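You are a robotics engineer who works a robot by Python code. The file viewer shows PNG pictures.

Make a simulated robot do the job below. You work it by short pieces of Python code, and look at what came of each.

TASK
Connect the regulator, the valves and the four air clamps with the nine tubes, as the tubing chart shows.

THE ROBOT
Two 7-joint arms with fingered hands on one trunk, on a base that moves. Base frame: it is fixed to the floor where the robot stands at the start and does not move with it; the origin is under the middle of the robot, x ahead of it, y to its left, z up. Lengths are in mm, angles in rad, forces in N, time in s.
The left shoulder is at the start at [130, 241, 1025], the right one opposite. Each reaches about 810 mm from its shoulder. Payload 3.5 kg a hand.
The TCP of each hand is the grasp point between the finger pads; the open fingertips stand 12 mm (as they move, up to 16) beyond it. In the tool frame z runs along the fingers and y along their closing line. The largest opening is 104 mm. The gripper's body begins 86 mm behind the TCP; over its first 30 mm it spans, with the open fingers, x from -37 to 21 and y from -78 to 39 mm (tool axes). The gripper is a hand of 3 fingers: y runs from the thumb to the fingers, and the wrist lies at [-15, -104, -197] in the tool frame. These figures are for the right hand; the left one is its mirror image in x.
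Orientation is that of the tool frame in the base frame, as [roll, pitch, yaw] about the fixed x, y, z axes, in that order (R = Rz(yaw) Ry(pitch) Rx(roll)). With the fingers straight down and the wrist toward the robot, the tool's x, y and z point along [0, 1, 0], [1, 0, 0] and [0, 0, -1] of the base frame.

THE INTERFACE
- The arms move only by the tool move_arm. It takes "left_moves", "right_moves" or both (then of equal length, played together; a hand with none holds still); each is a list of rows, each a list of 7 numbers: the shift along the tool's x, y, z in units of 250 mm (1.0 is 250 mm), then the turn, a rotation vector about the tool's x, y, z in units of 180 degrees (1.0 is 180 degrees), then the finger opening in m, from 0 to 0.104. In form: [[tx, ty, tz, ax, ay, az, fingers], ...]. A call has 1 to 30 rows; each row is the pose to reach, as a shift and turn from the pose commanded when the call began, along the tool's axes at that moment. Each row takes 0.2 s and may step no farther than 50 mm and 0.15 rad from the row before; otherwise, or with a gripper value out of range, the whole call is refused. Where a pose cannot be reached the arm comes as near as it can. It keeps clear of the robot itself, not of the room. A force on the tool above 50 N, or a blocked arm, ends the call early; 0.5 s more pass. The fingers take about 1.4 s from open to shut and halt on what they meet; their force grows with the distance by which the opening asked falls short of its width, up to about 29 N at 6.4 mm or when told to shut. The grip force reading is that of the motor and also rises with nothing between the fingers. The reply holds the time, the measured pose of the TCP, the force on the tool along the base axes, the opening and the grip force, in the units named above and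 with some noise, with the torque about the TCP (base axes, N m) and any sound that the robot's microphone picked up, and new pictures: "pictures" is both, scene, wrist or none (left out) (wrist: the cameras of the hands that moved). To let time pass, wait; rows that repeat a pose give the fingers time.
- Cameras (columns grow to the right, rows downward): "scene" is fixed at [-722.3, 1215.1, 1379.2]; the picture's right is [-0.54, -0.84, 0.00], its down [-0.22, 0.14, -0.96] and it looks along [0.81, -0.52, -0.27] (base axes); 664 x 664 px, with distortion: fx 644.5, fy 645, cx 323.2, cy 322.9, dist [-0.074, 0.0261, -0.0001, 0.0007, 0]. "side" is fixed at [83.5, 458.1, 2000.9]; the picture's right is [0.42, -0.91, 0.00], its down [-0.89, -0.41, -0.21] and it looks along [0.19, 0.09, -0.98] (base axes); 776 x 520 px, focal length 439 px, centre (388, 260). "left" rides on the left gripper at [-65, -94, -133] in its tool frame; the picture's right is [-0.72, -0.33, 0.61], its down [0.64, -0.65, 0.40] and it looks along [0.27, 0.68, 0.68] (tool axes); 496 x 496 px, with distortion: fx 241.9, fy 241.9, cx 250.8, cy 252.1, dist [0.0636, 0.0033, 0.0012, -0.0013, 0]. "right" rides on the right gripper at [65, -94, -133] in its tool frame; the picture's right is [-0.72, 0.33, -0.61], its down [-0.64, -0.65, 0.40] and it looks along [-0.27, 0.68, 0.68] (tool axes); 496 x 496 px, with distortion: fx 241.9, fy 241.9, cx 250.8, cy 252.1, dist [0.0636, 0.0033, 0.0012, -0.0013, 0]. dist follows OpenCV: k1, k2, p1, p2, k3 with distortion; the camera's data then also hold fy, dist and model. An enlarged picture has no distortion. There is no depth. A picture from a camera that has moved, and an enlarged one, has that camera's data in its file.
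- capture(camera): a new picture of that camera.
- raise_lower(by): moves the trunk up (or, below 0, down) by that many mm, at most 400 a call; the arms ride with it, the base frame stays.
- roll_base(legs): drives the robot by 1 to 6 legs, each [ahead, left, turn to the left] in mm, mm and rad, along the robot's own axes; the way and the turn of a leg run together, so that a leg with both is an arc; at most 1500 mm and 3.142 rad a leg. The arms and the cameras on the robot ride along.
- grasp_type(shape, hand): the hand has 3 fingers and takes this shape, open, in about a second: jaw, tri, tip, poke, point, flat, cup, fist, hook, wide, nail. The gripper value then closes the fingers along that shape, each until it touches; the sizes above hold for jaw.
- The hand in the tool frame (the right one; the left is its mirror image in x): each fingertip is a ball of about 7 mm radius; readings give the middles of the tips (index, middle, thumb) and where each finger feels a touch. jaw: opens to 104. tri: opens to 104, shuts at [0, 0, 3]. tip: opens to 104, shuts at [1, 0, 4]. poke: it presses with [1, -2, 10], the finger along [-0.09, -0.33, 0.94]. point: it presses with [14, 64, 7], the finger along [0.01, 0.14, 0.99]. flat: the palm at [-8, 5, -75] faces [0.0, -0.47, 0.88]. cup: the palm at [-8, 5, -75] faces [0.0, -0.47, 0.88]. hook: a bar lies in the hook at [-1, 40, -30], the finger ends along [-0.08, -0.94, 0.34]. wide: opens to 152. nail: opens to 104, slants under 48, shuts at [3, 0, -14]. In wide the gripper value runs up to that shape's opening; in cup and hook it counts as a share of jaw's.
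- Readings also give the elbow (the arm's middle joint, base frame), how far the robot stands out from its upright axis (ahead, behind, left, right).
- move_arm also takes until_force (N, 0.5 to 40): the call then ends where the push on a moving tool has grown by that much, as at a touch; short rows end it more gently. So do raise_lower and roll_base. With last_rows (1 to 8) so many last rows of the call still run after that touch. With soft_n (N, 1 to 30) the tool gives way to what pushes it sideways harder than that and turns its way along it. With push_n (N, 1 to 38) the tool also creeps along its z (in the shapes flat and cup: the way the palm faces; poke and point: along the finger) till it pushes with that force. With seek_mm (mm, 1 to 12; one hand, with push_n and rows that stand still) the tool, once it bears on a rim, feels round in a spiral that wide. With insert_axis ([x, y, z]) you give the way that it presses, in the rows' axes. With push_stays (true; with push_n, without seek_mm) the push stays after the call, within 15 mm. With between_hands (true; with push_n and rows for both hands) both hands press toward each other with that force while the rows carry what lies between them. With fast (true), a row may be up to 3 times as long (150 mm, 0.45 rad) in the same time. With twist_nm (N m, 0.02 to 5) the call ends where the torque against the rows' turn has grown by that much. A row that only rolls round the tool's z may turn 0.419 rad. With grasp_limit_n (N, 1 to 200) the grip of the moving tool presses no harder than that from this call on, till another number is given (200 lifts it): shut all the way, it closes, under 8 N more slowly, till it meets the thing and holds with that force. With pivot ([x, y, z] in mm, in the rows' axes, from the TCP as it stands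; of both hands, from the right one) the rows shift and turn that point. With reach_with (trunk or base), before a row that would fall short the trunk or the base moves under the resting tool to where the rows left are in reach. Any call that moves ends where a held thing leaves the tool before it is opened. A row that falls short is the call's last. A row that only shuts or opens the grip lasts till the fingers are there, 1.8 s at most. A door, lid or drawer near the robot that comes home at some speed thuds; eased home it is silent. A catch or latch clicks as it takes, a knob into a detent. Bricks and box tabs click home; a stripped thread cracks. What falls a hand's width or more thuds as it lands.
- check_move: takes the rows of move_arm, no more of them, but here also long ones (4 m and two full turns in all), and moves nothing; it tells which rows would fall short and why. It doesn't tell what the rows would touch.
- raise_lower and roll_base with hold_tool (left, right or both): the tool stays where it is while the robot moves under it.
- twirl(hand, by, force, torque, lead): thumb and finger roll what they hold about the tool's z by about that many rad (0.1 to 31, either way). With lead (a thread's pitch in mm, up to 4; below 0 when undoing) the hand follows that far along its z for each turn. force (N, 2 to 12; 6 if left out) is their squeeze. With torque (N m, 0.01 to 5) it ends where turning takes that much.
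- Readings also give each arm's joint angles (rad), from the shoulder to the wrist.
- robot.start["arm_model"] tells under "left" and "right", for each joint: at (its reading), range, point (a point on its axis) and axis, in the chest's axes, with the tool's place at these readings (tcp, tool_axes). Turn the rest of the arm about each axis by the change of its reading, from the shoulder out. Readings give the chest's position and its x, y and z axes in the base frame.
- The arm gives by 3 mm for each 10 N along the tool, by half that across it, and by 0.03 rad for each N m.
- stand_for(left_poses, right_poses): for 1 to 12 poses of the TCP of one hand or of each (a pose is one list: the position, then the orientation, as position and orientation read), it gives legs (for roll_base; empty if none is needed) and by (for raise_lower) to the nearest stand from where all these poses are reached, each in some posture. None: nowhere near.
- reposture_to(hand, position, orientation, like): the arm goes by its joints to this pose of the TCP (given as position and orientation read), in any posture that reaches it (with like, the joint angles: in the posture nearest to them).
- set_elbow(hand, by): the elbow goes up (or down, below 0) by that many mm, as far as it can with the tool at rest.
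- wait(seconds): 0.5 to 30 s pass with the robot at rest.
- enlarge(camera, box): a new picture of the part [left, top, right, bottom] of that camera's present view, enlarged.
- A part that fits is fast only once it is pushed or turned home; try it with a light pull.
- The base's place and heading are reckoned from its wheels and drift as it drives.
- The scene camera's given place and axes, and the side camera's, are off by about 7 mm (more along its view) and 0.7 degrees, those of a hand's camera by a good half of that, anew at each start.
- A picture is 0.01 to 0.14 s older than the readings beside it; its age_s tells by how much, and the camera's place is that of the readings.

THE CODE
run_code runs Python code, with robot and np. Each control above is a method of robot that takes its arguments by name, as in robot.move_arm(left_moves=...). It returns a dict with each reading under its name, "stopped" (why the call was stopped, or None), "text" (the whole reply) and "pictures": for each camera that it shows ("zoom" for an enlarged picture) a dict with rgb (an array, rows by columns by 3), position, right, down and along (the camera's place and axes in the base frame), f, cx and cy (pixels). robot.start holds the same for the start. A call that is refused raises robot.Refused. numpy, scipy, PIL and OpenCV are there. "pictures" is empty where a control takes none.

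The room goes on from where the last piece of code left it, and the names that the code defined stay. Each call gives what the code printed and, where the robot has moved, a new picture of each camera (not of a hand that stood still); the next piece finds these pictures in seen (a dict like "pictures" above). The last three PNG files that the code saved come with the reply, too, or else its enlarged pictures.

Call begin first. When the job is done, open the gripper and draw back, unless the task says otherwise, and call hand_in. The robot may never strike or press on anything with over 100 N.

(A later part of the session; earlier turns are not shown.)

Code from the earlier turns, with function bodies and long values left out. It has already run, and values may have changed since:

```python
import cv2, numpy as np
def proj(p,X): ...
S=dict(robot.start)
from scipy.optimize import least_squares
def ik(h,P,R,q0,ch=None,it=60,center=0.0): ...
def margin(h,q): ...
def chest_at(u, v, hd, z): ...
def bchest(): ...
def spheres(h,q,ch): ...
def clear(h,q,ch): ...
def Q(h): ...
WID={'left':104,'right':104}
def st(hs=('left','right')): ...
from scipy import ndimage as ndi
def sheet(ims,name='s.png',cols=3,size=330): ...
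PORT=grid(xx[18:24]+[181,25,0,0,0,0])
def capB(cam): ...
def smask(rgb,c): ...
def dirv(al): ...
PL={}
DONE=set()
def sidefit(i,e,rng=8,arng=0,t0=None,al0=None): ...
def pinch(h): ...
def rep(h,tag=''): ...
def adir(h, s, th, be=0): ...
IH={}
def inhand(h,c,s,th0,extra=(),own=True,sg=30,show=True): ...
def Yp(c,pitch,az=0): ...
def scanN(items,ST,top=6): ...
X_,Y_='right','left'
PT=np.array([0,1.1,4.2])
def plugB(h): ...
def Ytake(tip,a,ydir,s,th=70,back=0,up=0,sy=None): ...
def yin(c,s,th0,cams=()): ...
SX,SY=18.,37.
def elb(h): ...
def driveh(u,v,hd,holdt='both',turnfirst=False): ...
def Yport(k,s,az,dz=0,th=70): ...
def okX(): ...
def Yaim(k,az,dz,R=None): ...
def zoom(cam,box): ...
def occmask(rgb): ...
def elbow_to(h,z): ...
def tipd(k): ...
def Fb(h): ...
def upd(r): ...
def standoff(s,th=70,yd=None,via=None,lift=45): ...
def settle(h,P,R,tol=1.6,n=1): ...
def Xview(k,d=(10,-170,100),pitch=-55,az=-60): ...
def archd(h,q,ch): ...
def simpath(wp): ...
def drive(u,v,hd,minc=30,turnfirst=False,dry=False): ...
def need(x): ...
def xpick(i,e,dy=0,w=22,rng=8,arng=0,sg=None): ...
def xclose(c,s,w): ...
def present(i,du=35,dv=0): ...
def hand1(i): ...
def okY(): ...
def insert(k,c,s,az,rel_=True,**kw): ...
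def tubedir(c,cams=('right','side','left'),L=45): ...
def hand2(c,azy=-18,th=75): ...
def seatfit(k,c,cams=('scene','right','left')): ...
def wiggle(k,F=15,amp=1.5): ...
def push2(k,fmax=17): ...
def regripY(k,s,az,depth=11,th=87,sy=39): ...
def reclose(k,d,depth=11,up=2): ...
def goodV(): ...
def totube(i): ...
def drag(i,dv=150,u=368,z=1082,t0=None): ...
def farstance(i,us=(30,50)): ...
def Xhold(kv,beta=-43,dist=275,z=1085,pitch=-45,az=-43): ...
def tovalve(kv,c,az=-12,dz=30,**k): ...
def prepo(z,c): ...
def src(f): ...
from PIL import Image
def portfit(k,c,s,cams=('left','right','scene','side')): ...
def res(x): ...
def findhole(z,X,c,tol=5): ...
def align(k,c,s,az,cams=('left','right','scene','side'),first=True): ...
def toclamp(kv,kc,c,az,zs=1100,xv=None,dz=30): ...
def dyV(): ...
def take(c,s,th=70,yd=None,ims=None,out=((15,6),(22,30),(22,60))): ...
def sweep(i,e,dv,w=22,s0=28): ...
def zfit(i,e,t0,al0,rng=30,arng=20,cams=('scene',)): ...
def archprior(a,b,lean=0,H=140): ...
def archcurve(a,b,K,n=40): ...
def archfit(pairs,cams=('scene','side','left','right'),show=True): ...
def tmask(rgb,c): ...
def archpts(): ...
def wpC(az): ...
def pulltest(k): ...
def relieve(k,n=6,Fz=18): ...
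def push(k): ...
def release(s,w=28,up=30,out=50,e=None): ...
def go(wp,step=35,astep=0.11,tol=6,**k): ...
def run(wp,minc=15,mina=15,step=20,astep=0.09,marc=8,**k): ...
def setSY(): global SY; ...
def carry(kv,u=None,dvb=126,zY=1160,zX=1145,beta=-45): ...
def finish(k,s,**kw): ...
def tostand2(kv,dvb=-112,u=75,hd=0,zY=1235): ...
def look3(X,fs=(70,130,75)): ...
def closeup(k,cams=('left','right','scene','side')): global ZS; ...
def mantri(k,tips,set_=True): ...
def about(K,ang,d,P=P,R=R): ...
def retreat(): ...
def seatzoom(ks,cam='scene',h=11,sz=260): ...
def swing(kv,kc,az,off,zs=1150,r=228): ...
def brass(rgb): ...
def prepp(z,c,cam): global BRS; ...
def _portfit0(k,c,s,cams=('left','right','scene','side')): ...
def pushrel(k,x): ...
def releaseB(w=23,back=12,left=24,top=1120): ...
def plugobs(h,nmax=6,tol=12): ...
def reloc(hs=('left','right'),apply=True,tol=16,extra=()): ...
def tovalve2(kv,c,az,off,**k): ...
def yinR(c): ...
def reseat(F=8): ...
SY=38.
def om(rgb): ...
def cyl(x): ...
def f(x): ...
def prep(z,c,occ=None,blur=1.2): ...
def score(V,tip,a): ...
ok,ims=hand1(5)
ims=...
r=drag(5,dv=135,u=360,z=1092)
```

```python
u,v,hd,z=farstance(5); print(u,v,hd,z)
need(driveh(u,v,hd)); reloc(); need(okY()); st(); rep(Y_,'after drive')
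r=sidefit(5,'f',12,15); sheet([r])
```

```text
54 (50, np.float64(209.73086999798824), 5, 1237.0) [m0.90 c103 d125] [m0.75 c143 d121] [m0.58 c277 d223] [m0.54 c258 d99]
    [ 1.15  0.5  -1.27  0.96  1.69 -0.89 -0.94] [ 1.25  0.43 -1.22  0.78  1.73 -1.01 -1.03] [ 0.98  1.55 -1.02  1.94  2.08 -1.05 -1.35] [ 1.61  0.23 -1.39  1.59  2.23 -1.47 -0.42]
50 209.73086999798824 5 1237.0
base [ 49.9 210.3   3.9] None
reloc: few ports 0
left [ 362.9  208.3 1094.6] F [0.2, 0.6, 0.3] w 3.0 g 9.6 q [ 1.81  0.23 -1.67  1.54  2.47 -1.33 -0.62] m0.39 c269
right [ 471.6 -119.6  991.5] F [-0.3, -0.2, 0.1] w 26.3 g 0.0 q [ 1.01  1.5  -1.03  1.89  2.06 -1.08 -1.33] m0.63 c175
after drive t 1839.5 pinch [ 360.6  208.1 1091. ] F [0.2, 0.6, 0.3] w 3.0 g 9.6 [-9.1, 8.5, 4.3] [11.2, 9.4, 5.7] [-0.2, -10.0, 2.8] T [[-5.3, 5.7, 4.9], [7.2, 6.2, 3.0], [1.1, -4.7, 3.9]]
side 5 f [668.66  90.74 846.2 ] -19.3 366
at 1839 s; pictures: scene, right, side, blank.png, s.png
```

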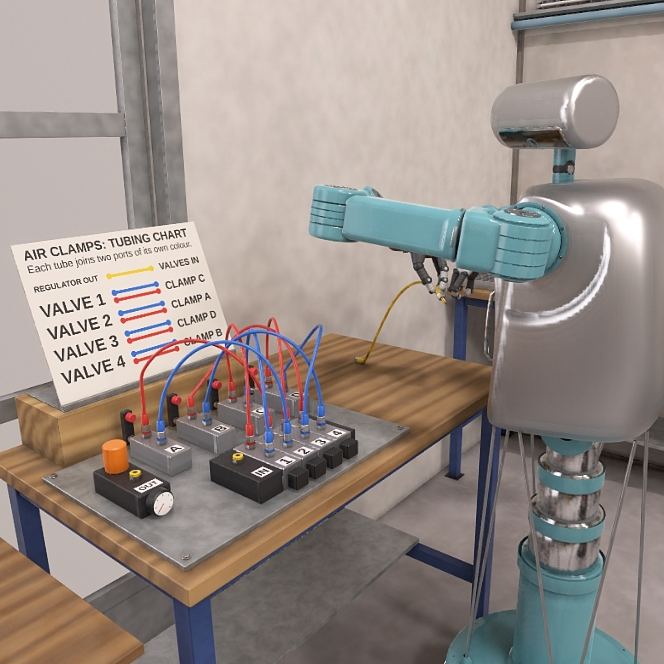

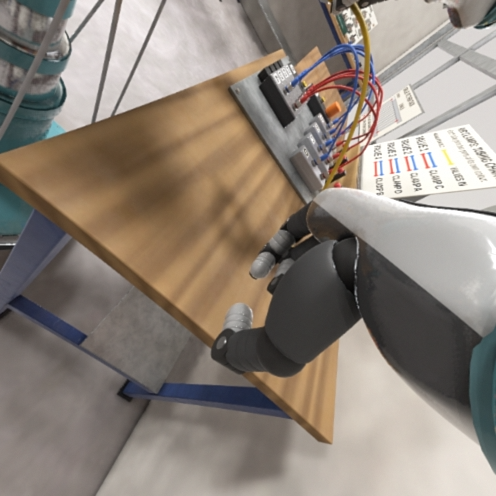

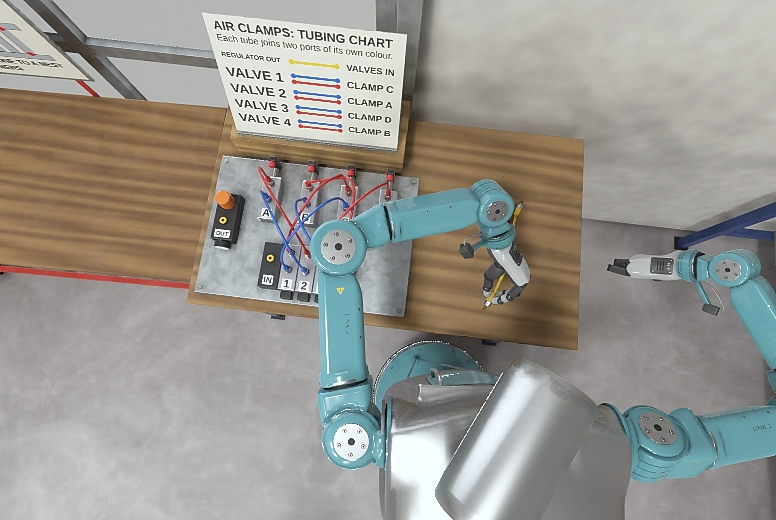

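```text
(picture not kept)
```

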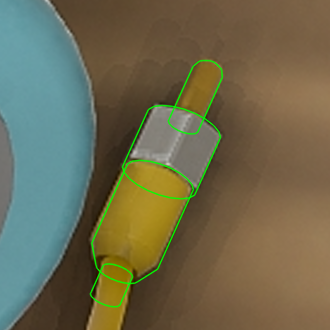

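```python
ok,ims=xpick(5,'f',sg=20,rng=14,arng=15); print(ok); sheet(ims); st(); rep(Y_,'Y'); print(okY())
```

```text
sim r m0.59 c53 ch108 e0 arch 446/340; arms 166
 plug [669.6  86.9 846.2] -22.0 score 537 moved [ 0.9 -3.9]
 touch [654.9  94.2 849.2] [[6.5, 13.4, -7.1], None, None]
 shut at z 847.9 gap 21.4 [[2.8, 5.9, -14.0], None, [3.4, -8.3, -13.8]]
 inhand right s 16.8 out 3.3 y 0.5 th -2.2 be 1.0 score [414]
True
left [ 363.   208.4 1094.6] F [0.4, 0.9, -0.6] w 2.5 g 9.9 q [ 1.81  0.23 -1.67  1.54  2.47 -1.33 -0.62] m0.39 c268
right [655.4  94.3 836.3] F [-0.5, -0.3, -0.3] w 7.3 g 28.8 q [ 1.14  0.44 -1.18  0.89  1.63 -0.93 -0.93] m0.84 c18
Y t 1851.4 pinch [ 360.7  208.2 1091. ] F [0.4, 0.9, -0.6] w 2.5 g 9.9 [-9.8, 8.8, 4.3] [8.0, 8.4, 4.7] [0.1, -11.5, 3.5] T [[-6.2, 5.1, 4.7], [4.9, 7.0, 3.6], [-0.2, -6.3, 3.3]]
True
at 1851 s; pictures: scene, right, side, blank.png, s.png
```

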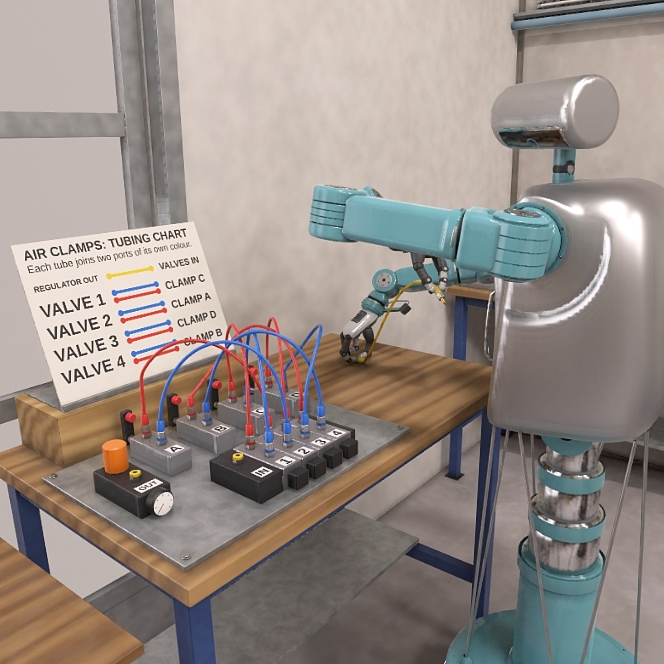

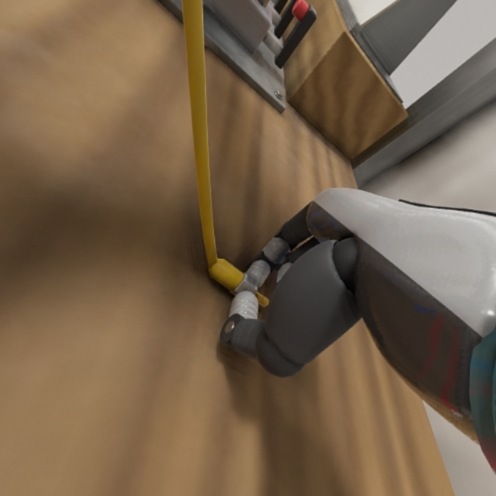

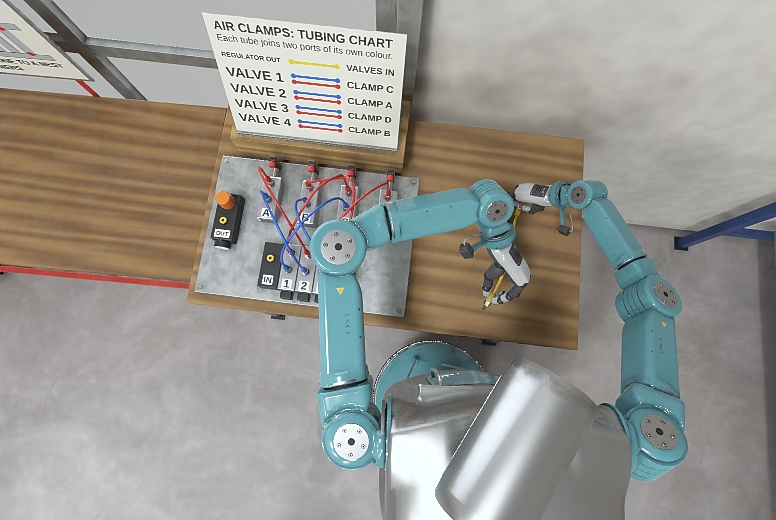

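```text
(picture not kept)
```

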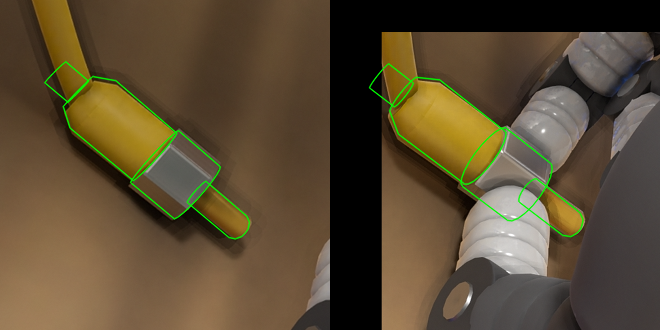

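```python
carry('IN',zY=1170,zX=1155); st(); rep(Y_,'Y'); print(dyV())
ims=yin('y',1,70); ims+=inhand(X_,'y',-1,0,sg=SX); sheet(ims)
```

```text
sim r m0.66 c82 ch130 e0 arch 438/316; l m0.43 c287 ch105 e0 arch 156/195; arms 210
base [-12.4 211.9  19.8] None
 elbow left [ 227.  589. 1303.]
 drive c142 a104 base [ -3.9 618.   19.7] None
reloc {'left': ['IN', '1b', '1r', 'Ab', '2b', '2r', '3b'], 'right': ['OUT', '4r', '3r', 'Bb', 'Br', '3b', '2r']} [-4.3 -1.3 -0.1] yaw mrad 14.3 res [0.2 0.6 0.5 1.4 0.8 0.6 0.9 0.9 0.9 0.9 0.9 0.8 0.2 1. ]
left [ 412.   739.3 1173.3] F [-0.1, -0.1, 0.0] w 2.2 g 10.2 q [ 1.88  0.21 -1.44  1.23  2.31 -1.52 -1.35] m0.48 c292
right [ 611.1  542.3 1142.5] F [1.2, -0.4, -0.8] w 6.7 g 29.1 q [ 1.42  0.93 -0.94  1.2   1.99 -1.34  0.02] m0.66 c143
Y t 1863.7 pinch [ 412.1  738.1 1169.2] F [-0.1, -0.1, 0.0] w 2.2 g 10.2 [-9.1, 8.4, 3.7] [8.0, 8.4, 4.7] [-0.3, -11.4, 3.0] T [[-6.7, 5.2, 5.1], [4.6, 5.3, 3.8], [0.3, -5.9, 3.2]]
0.0
 inhand left s 39.9 out 0.2 y 0.3 th 72.3 be 0.6 score [200]
 inhand right s 16.0 out 3.3 y 0.2 th -4.5 be -0.1 score [442]
at 1864 s; pictures: scene, right, left, side, blank.png, s.png
```

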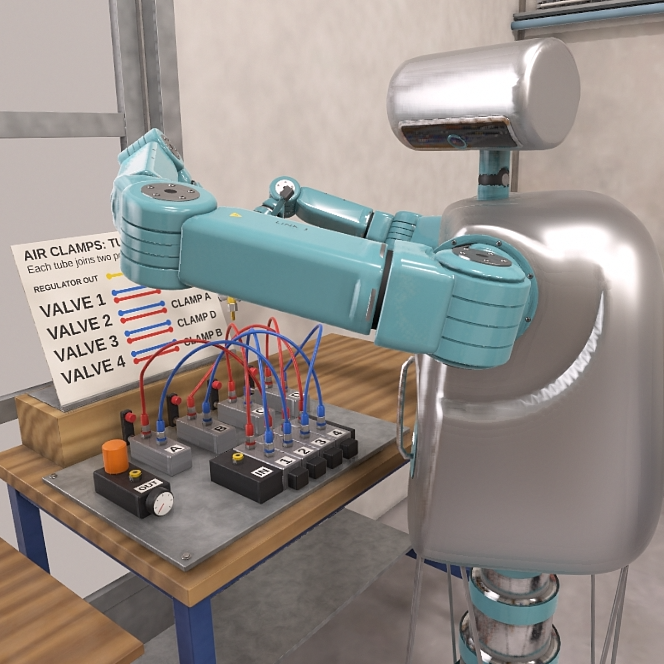

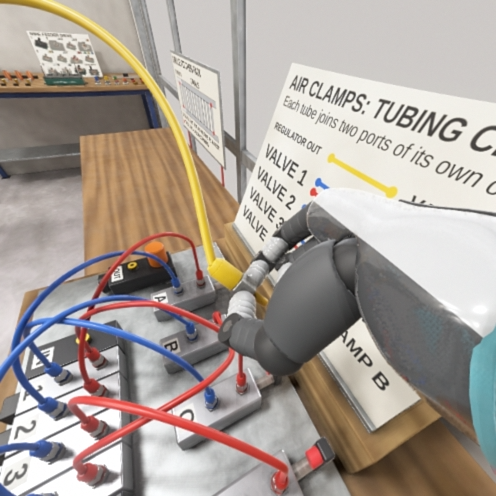

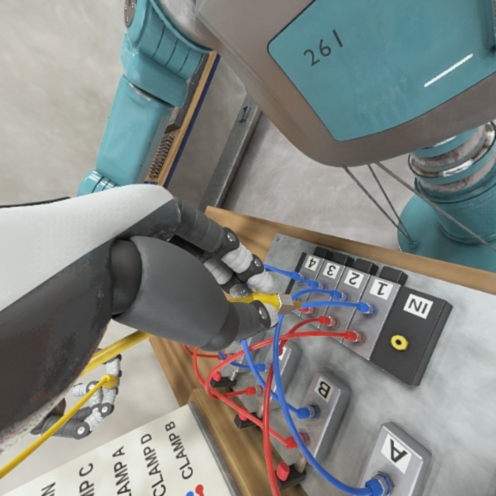

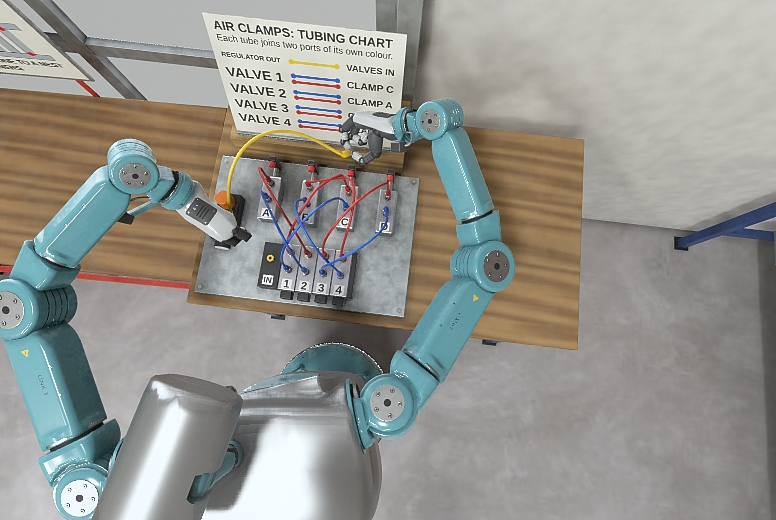

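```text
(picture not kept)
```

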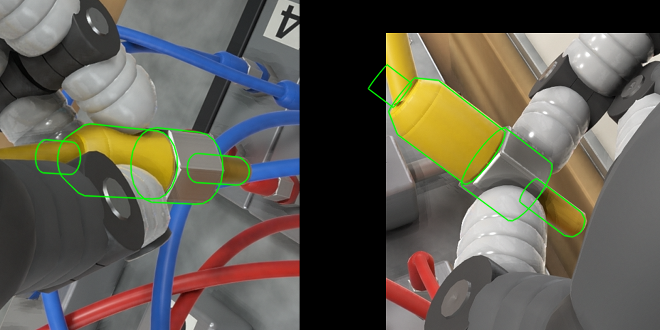

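```python
ch=bchest()
for az_ in range(-30,35,10):
    P,R=Yaim('IN',az_,-14); q,e=ik(Y_,P,R,Q(Y_),ch,it=200,center=0.05); X,r=spheres(Y_,q,ch); d=np.linalg.norm(X[:,None]-archpts()[None],axis=2).min(1)-r-3
    print(az_,'m%.2f e%.1f'%(margin(Y_,q),e),'c%.0f'%clear(Y_,q,ch),d[7:].round(),q.round(2))
print(pinch(X_), Xhold('IN',z=1125,dist=255)[0])
simpath({X_:[Xhold('IN',z=1130,dist=250)]})
```

```text
-30 m0.70 e0.0 c50 [ 79.  68.  35. 167.  79.  11.  66.] [ 1.24  0.3  -1.29  1.41  1.75 -1.29 -1.6 ]
-20 m0.76 e0.0 c50 [ 87.  67.  32. 163.  78.   8.  65.] [ 1.23  0.36 -1.31  1.52  1.67 -1.17 -1.38]
-10 m0.81 e0.0 c50 [ 93.  65.  28. 158.  76.   5.  63.] [ 1.24  0.41 -1.35  1.62  1.58 -1.04 -1.15]
0 m0.80 e0.0 c50 [ 97.  62.  24. 153.  73.   3.  61.] [ 1.27  0.44 -1.42  1.72  1.44 -0.94 -0.87]
10 m0.72 e0.0 c50 [ 98.  59.  20. 146.  69.   3.  58.] [ 1.29  0.46 -1.48  1.8   1.27 -0.88 -0.56]
20 m0.65 e0.0 c50 [ 98.  55.  17. 138.  65.   5.  54.] [ 1.31  0.46 -1.52  1.86  1.06 -0.88 -0.23]
30 m0.60 e0.0 c50 [ 94.  50.  14. 130.  60.   7.  51.] [ 1.31  0.45 -1.54  1.91  0.88 -0.95  0.06]
[ 616.52  536.99 1155.51] [ 595.13  572.96 1112.77]
  sim r m0.70 c145 ch177 e0 arch 168/71; arms 236
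at 1864 s; pictures: none, as the robot has not moved
```

```python
az=-4; SY=39.5
ims=tovalve2('IN','y',az,off=[-18,14,0],z=1125,dist=248); sheet(ims); st(); print(dyV(),okX())
```

```text
inhand left s 40.0 out 0.2 y 0.3 th 72.8 be 0.5 score [199]
  sim l m0.60 c268 ch104 e0 arch 273/124; r m0.68 c144 ch177 e0 arch 166/70; arms 248
 elbow left [ 169. 1064. 1301.]
  sim l m0.68 c174 ch134 e0 arch 210/60; r m0.75 c146 ch177 e0 arch 163/65; arms 244
 elbow left [ 174. 1067. 1257.]
 t 1869.5 pinch [ 398.6  755.2 1052. ] F [-0.1, 0.2, 0.4] w 3.3 g 10.1 [-9.1, 9.4, 4.1] [9.1, 8.8, 4.6] [-0.4, -11.0, 3.3] T [[-6.3, 4.6, 4.6], [5.7, 5.1, 3.6], [-0.2, -5.8, 3.4]]
  sim l m0.70 c94 ch127 e0 arch 145/13; arms 245
 elbow left [ 188. 1050. 1219.]
 t 1873.4 pinch [414.3 739.5 970.8] F [0.4, 0.4, 0.1] w 2.2 g 9.5 [-9.1, 9.4, 4.1] [9.1, 8.8, 4.6] [-0.4, -11.0, 3.3] T [[-6.1, 5.0, 5.6], [5.5, 5.5, 3.6], [1.0, -5.6, 3.2]]
 portfit IN tip-port [-2.6 -1.8 29.4] tilt [-2.9 -0.1] s 39.6 [ 0.3 -0.1] left[-0.3  1.2] scene[-0.4 -0.1] [185, 275]
left [413.3 740.7 974.9] F [-0.5, -0.9, 0.1] w 2.2 g 9.5 q [ 1.62  0.45 -1.72  1.72  1.81 -0.76 -0.97] m0.79 c93
right [ 590.   579.2 1112.6] F [-0.1, -0.2, 0.0] w 7.0 g 29.0 q [ 1.31  0.9  -0.93  1.29  2.03 -1.25  0.06] m0.76 c146
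-0.5999999999999996 True
at 1874 s; pictures: scene, right, left, side, blank.png, s.png
```

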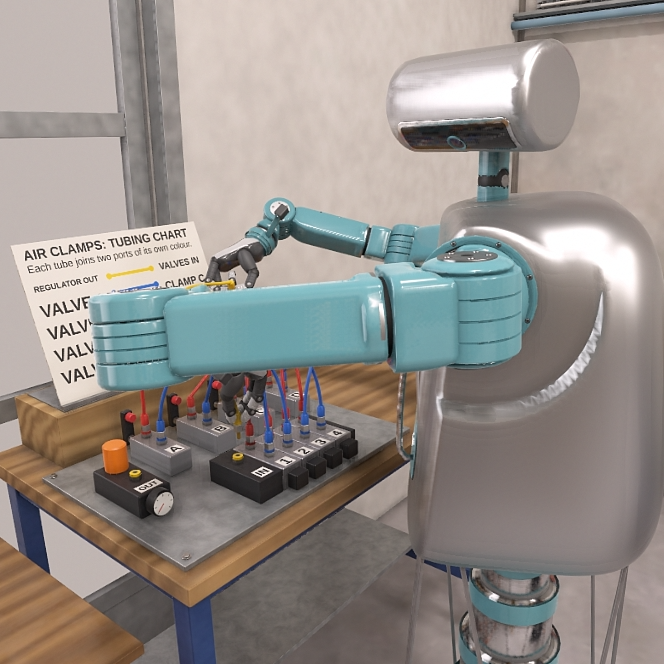

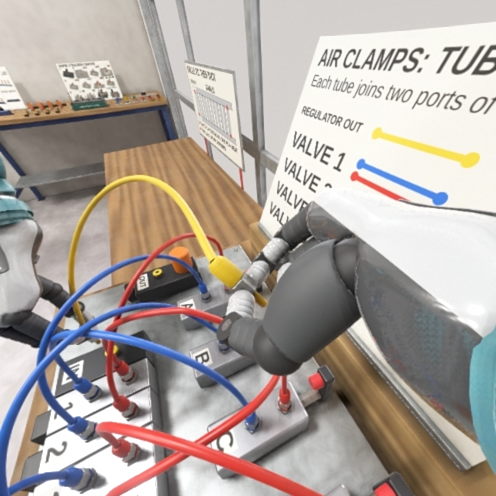

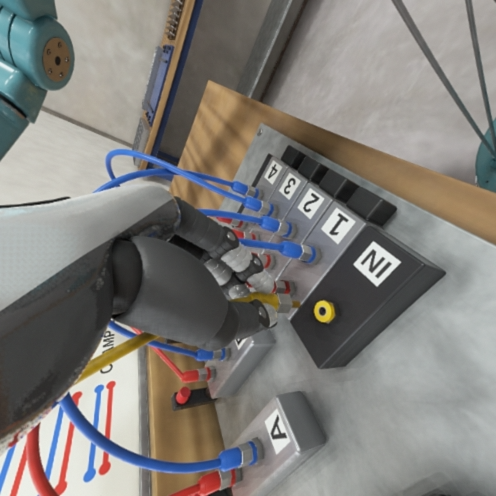

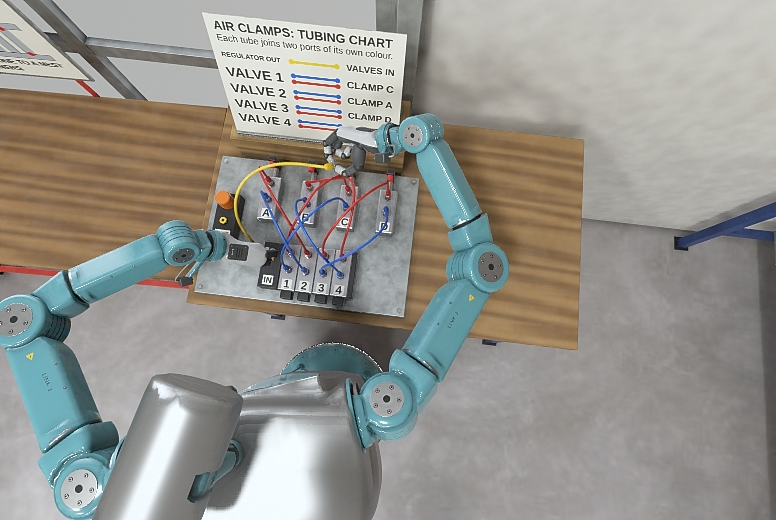

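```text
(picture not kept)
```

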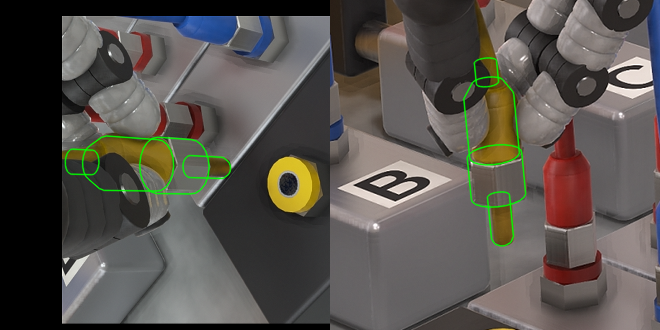

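```python
ims=align('IN','y',1,az,cams=('left','right','scene')); rep(Y_,'fit'); print(dyV()); closeup('IN',('left','right','scene'))
```

```text
portfit IN tip-port [-1.  -0.1 14. ] tilt [-0.2  1. ] s 40.9 [ 0.1 -0.9] left[-0.5  0.1] scene[-0.5 -0.2] [202, 240]
fit t 1876.0 pinch [413.2 740.2 956.9] F [0.2, 0.2, -0.3] w 2.2 g 9.8 [-9.1, 9.4, 4.1] [9.1, 8.8, 4.6] [-0.4, -11.0, 3.3] T [[-5.9, 5.0, 4.7], [5.7, 5.1, 4.7], [1.1, -5.9, 4.0]]
-0.5999999999999996
left hole [256.6 204.6] tip(model) [200.4 197.6] 1.0
right hole [222.4 230.6] tip(model) [191.1 204.5] None
scene hole [207.4 273.7] tip(model) [207.6 204.3] 0.97
at 1877 s; pictures: scene, left, side, blank.png, a.png
```

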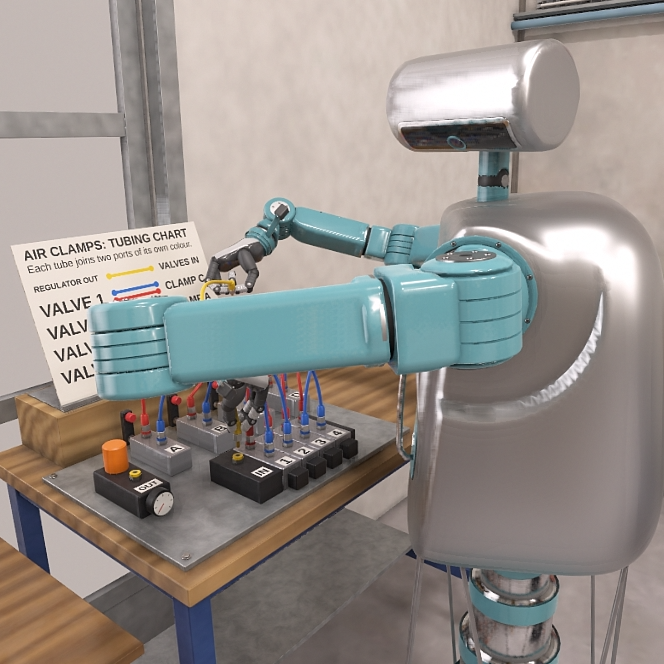

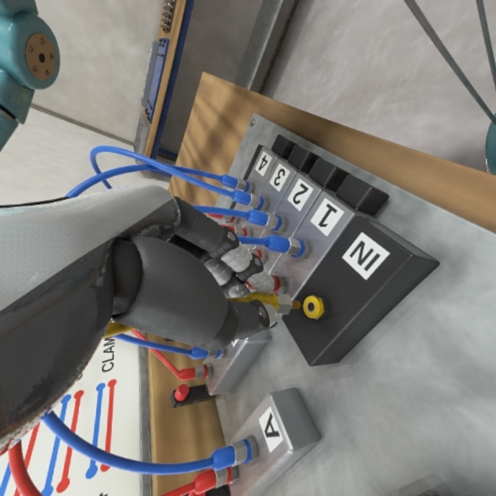

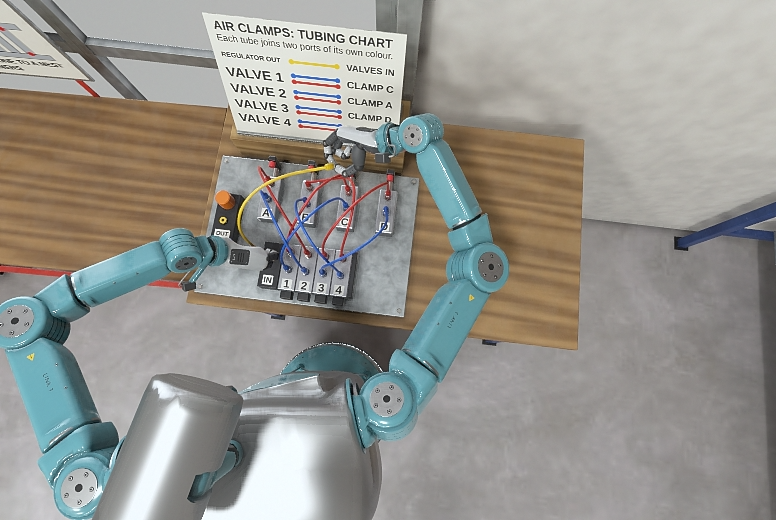

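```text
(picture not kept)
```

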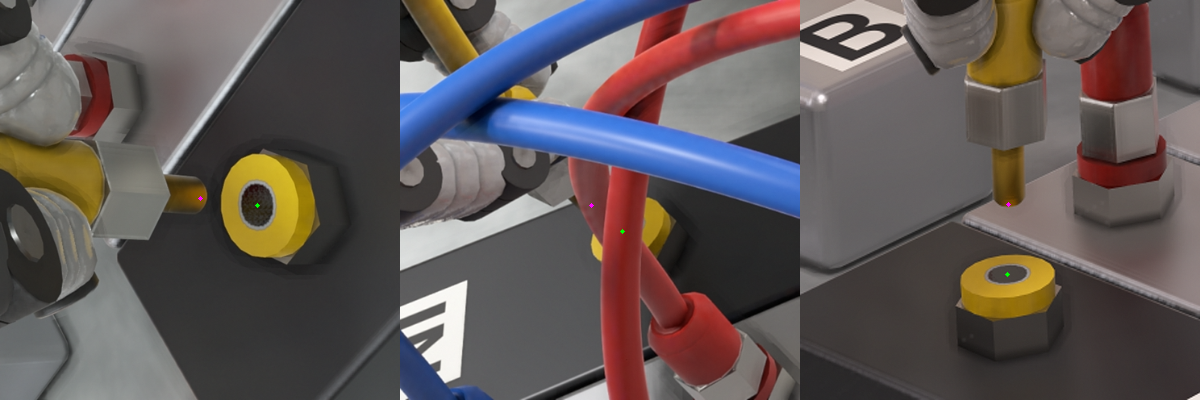

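```python
x=mantri('IN',{'left':(201,196),'scene':(208,202)})
ok=pushrel('IN',x); print(ok); rep(Y_,'pushed')
if ok:
    okp=pulltest('IN'); print(okp)
    if okp: DONE.add('IN'); reseat()
rep(Y_,'end'); seatzoom(['IN']); print(okX())
```

```text
tip [-1.98  0.53 15.01] res [ 0.    0.06  0.06 -0.01]
 entry None [ 1.4 -1.2 -4.2] [-0.1  0.3  3.1]
  HEARD snap
 push depth/N -6/4 -7/4 -9/6 -11/9 -12/11 -16/8 -16/10 -15/13 [-0.6  1.7 12.6] [0.02, 0.01, -0.02]
True
pushed t 1884.5 pinch [416.2 740.4 925.8] F [-1.1, 1.4, 12.6] w 2.4 g 14.2 [-9.2, 7.7, 2.7] [8.7, 8.9, 5.5] [-0.4, -11.0, 3.3] T [[-5.9, 4.8, 5.6], [6.3, 5.1, 3.6], [0.4, -5.6, 2.7]]
 pull -4.3 N (peak -4.3), tip depth -14.8
True
 reseat 8 N
end t 1891.9 pinch [416.1 741.  926.6] F [-2.2, -1.1, 2.4] w 2.9 g 14.7 [-10.4, 9.7, 3.5] [8.5, 9.9, 5.2] [-1.3, -9.8, 2.7] T [[-5.5, 4.8, 5.9], [5.7, 5.3, 3.0], [0.1, -5.0, 3.5]]
True
at 1892 s; pictures: scene, left, side, blank.png, a.png
```

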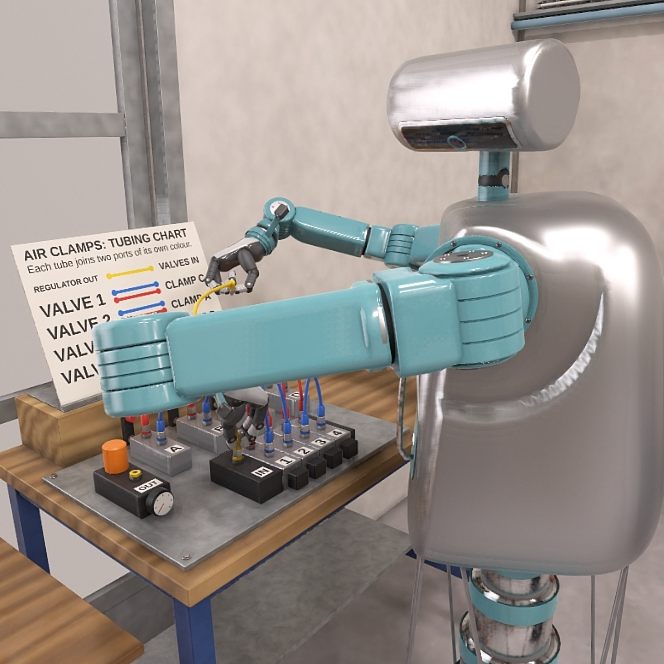

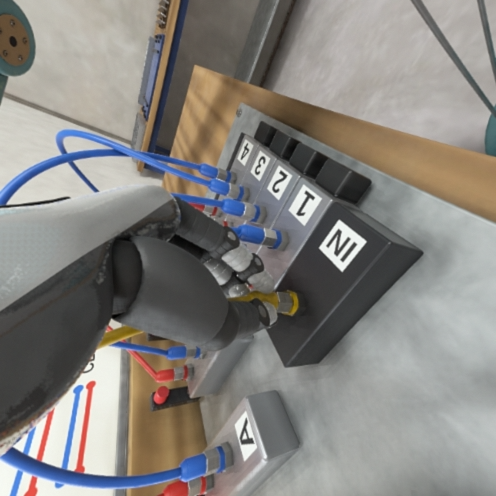

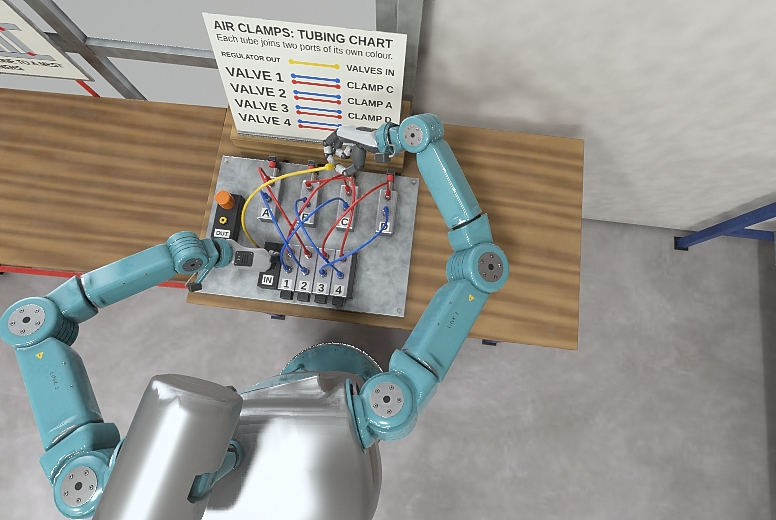

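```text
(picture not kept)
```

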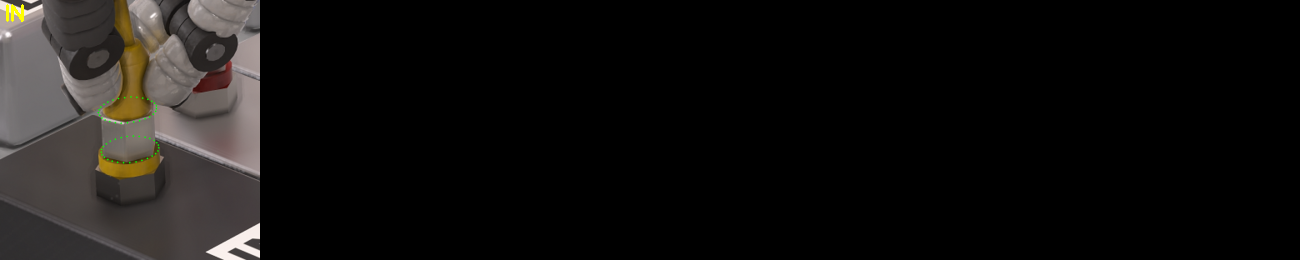

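```python
ok=release(1,w=24,e=dirv(166)); print(ok); st(); seatzoom(['IN','1b','1r']); print(okX())
```

```text
sim l m0.52 c68 ch133 e0 arch 150/15; arms 271
True
left [366.9 754.2 995.1] F [0.8, -0.1, 0.1] w 23.0 g 0.1 q [ 1.68  0.6  -1.76  2.    1.66 -0.7  -0.8 ] m0.52 c113
right [ 588.7  579.7 1112.7] F [0.1, 0.2, 0.0] w 6.5 g 28.9 q [ 1.31  0.9  -0.93  1.28  2.03 -1.25  0.06] m0.76 c147
True
at 1897 s; pictures: scene, left, side, blank.png, a.png
```

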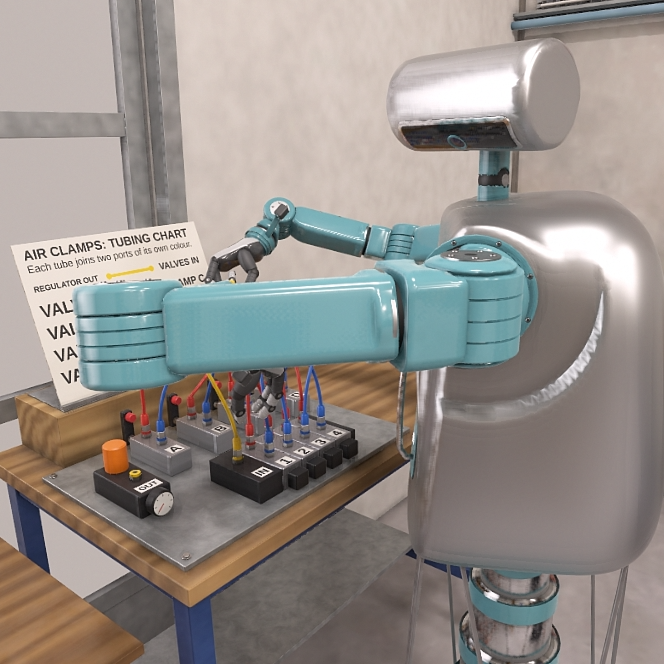

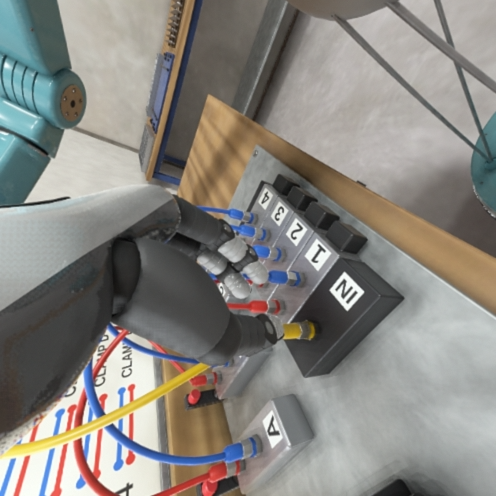

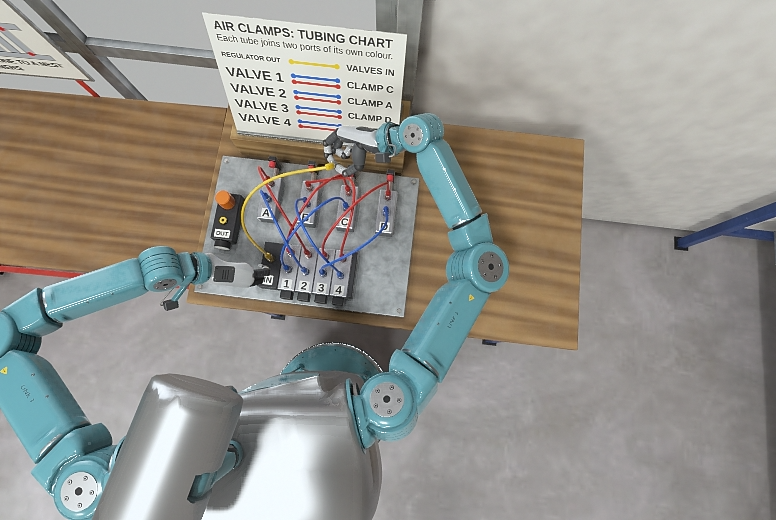

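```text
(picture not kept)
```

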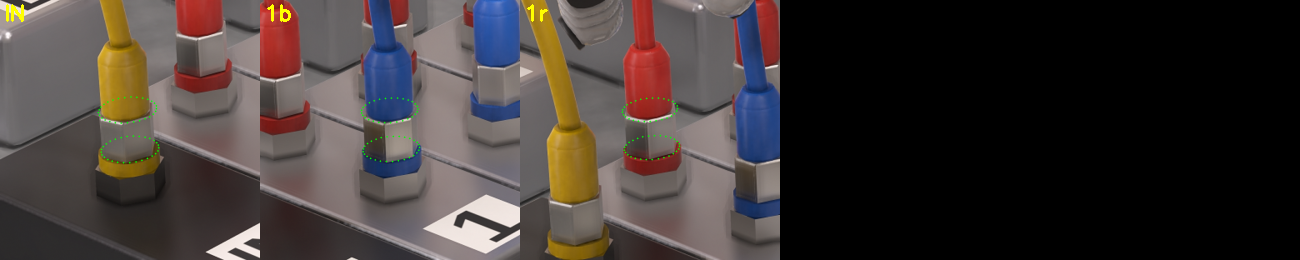

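```python
c=pinch(Y_); WID[Y_]=32
need(run({Y_:[Yp([c[0]-2,c[1]+5,1170],18,-12),Yp([400,756,1222],15,-12)]},step=30)); st()
from scipy.interpolate import CubicSpline
def tubefit(p0,p1,K0,col='y',cams=('scene','side','left','right')):
    ps={c:capB(c) for c in cams}; DT={}
    for c,p in ps.items():
        m=smask(p['rgb'],col) if c in('left','right') else tmask(p['rgb'],col); DT[c]=ndi.distance_transform_edt(~m)-0.5*np.minimum(ndi.distance_transform_edt(m),4)
    cur=lambda K,n=50: CubicSpline(np.linspace(0,1,len(K)+2),np.vstack([p0,K,p1]))(np.linspace(0,1,n))
    def res(x):
        K=x.reshape(-1,3); X=cur(K); out=[]
        for c,p in ps.items():
            uv=proj(p,X); dep=(X-p['position'])@p['along']; Hh,W=DT[c].shape; ok=(dep>30)&(uv[:,0]>0)&(uv[:,0]<W-1)&(uv[:,1]>0)&(uv[:,1]<Hh-1)
            d=np.maximum(ndi.map_coordinates(DT[c],[np.clip(uv[:,1],0,Hh-1),np.clip(uv[:,0],0,W-1)],order=1)+0.5,0)*np.abs(dep)/p['f']; out.append(np.where(ok,d,6)/3)
        sg=np.linalg.norm(np.diff(X,axis=0),axis=1)
        return np.r_[np.concatenate(out),(sg.sum()-394)/3,(sg-sg.mean())/1.0,np.diff(X,3,axis=0).ravel()/0.4]
    s=least_squares(res,np.array(K0,float).ravel(),loss='soft_l1',x_scale=10,max_nfev=30); s=least_squares(res,s.x,loss='cauchy',x_scale=10,max_nfev=30)
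    K=s.x.reshape(-1,3); X=cur(K,30); ims=[]
    for c,p in ps.items():
        im=p['rgb'].copy()
        for q,dep in zip(proj(p,X),(X-p['position'])@p['along']):
            if dep>30 and np.abs(q).max()<2000: cv2.circle(im,(int(round(q[0])),int(round(q[1]))),1,(0,255,0),-1)
        if c=='scene': im=im[250:500,90:340]
        if c=='side': im=im[120:330,200:410]
        ims.append(cv2.resize(im,(496,496),interpolation=cv2.INTER_CUBIC))
    Image.fromarray(np.vstack([np.hstack(ims[:2]),np.hstack(ims[2:])])).save('arch.png'); print('cost',round(s.cost),K.round().tolist()); return K,X
inhand(X_,'y',-1,0,sg=17); tip,a=plugB(X_); print(tip,a)
KY,XY=tubefit(PORT['IN']+[0,0,33],tip-47*a,[[440,755,1030],[500,745,1110],[555,680,1145]]); d=tubedir('y')
```

```text
sim l m0.53 c147 ch118 e0 arch 210/72; arms 263
left [ 398.7  759.6 1223.8] F [-0.2, 0.2, 0.6] w 29.2 g 0.1 q [ 2.    0.42 -1.43  1.51  2.28 -1.3  -1.08] m0.58 c342
right [ 588.6  579.9 1112.4] F [-0.3, -0.2, -0.6] w 6.5 g 29.0 q [ 1.31  0.9  -0.93  1.28  2.03 -1.25  0.06] m0.76 c147
 inhand right s 16.8 out 3.7 y 0.4 th -4.7 be -0.3 score [430]
[ 602.82  567.03 1110.9 ] [ 0.55 -0.53 -0.65]
cost 49 [[439.0, 763.0, 1029.0], [486.0, 759.0, 1103.0], [544.0, 693.0, 1134.0]]
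 tube leaves az 252 el 54 (score 2.0 of 3); kink 71 toward az 270
at 1900 s; pictures: scene, left, side, arch.png, blank.png
```

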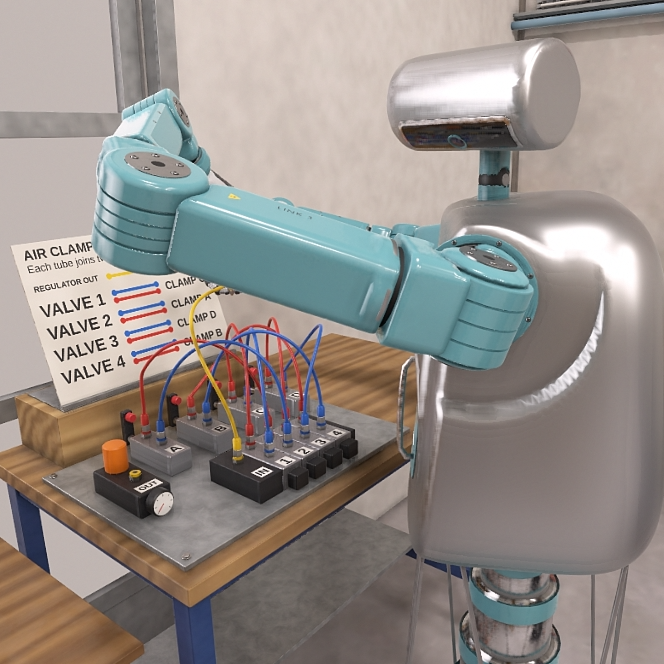

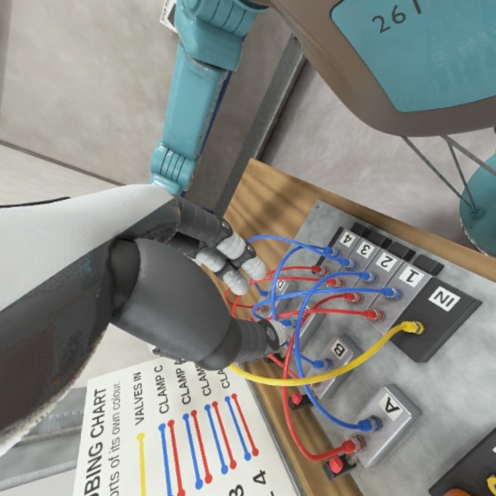

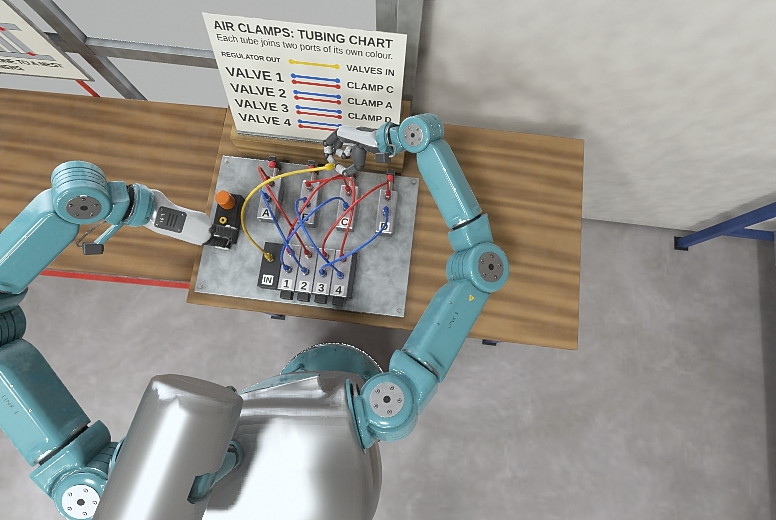

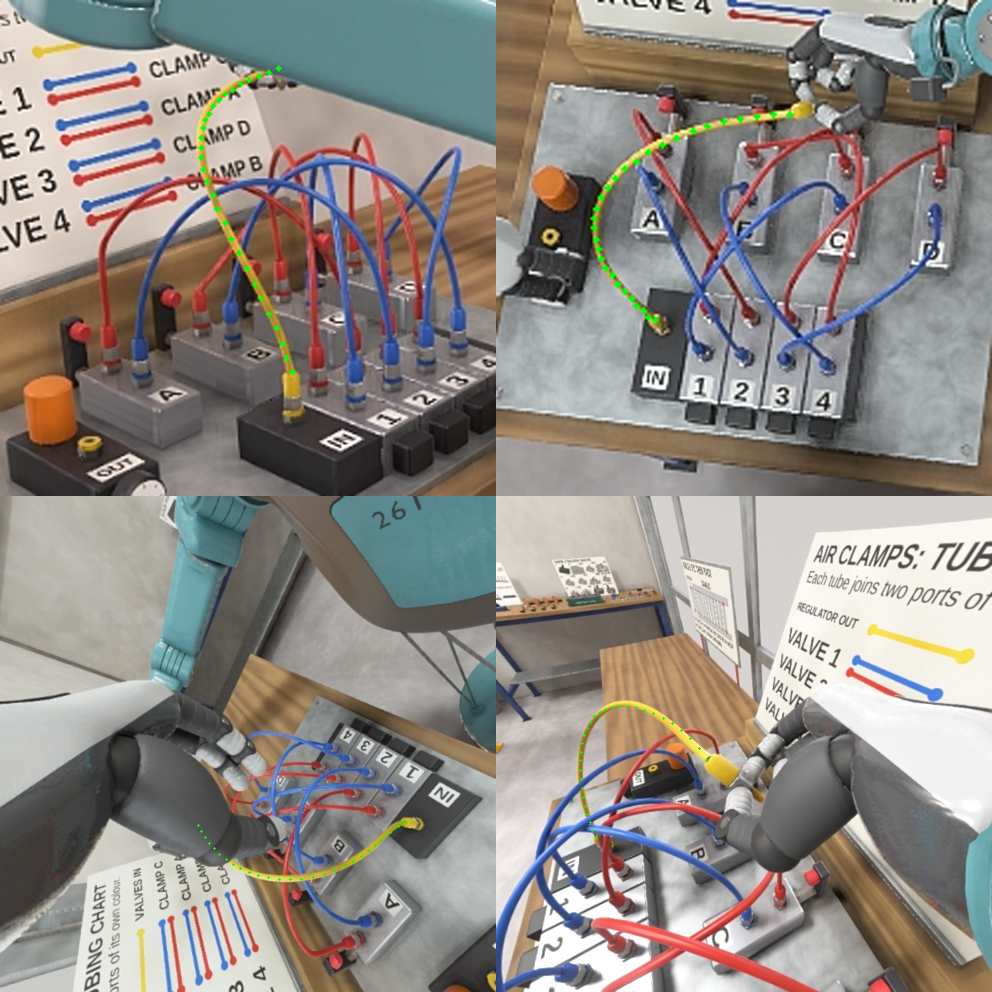

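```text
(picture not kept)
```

```python
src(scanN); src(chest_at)
def predY(PX,RX,azy,th=83,**k):
    t,a_,_=IH[X_]; return Ytake(PX+RX@t,RX@a_,dirv(azy-90),-1,th,**k)
SY=37.5
IHs=IH[Y_]; IH[Y_]=(PT+37*adir(Y_,-1,86),adir(Y_,-1,86),None); PO=Yaim('OUT',30,-14); PO2=Yaim('OUT',30,200); IH[Y_]=IHs
for beta,dist,azx,azy in ((-38,268,-52,-42),(-43,268,-58,-50),(-40,265,-50,-35)):
    PX,RX=Xhold('IN',beta=beta,dist=dist,z=1130,az=azx,pitch=-42)
    items=[('right',(PX,RX),Q(X_)),('left',predY(PX,RX,azy),np.array([1.54,0.47,-1.23,1.67,1.79,-0.82,-1.21])),('left',predY(PX,RX,azy,back=70,up=22),np.array([1.54,0.47,-1.23,1.67,1.79,-0.82,-1.21])),('left',PO,np.array([1.6,0.6,-1.7,1.6,1.6,-0.8,-0.4])),('left',PO2,np.array([2.0,1.0,-1.8,1.6,2.0,-1.0,-0.5]))]
    print(beta,dist,azx,azy,PX.round())
    o=scanN(items,[(u,v,hd,S['chest position'][2]) for u in (30,55) for v in(600,640,680) for hd in(-5,2,10)],2)
```

```text
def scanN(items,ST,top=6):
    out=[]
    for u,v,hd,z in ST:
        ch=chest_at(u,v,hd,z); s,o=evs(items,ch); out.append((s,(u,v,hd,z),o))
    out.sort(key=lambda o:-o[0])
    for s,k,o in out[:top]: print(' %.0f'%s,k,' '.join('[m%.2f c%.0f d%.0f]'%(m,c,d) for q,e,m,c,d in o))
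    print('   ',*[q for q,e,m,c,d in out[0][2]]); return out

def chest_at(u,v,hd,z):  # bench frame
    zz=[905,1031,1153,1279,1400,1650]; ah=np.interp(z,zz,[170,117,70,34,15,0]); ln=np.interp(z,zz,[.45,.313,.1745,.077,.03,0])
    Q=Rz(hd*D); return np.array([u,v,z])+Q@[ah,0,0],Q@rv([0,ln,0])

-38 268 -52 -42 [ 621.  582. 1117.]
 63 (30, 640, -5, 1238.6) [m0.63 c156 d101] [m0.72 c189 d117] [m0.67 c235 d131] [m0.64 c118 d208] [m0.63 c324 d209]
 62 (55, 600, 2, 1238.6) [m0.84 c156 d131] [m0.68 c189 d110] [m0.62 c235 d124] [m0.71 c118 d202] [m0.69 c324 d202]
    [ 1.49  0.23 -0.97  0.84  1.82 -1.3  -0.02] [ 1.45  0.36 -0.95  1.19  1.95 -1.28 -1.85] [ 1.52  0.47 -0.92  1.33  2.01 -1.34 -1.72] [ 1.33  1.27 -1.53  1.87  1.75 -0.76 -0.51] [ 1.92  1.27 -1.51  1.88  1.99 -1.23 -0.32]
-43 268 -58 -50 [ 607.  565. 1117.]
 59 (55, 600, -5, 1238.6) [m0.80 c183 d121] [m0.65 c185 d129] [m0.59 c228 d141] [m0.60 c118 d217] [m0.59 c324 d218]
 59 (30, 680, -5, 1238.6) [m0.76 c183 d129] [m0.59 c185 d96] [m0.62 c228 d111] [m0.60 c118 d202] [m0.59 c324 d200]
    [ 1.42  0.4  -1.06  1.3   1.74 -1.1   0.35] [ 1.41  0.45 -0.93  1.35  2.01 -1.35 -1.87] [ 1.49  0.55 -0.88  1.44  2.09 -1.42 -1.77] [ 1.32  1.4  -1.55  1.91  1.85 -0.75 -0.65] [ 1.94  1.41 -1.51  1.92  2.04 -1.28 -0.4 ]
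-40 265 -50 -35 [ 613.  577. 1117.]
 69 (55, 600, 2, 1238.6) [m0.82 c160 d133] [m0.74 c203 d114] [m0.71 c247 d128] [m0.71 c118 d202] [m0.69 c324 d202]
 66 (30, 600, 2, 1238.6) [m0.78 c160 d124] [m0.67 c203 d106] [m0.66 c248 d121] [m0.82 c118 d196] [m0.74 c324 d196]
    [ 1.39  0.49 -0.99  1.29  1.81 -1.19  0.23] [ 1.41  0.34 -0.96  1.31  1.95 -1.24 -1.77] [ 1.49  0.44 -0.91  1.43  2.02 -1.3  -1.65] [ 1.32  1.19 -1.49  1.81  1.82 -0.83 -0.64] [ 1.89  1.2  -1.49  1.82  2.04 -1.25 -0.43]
at 1900 s; pictures: none, as the robot has not moved
```

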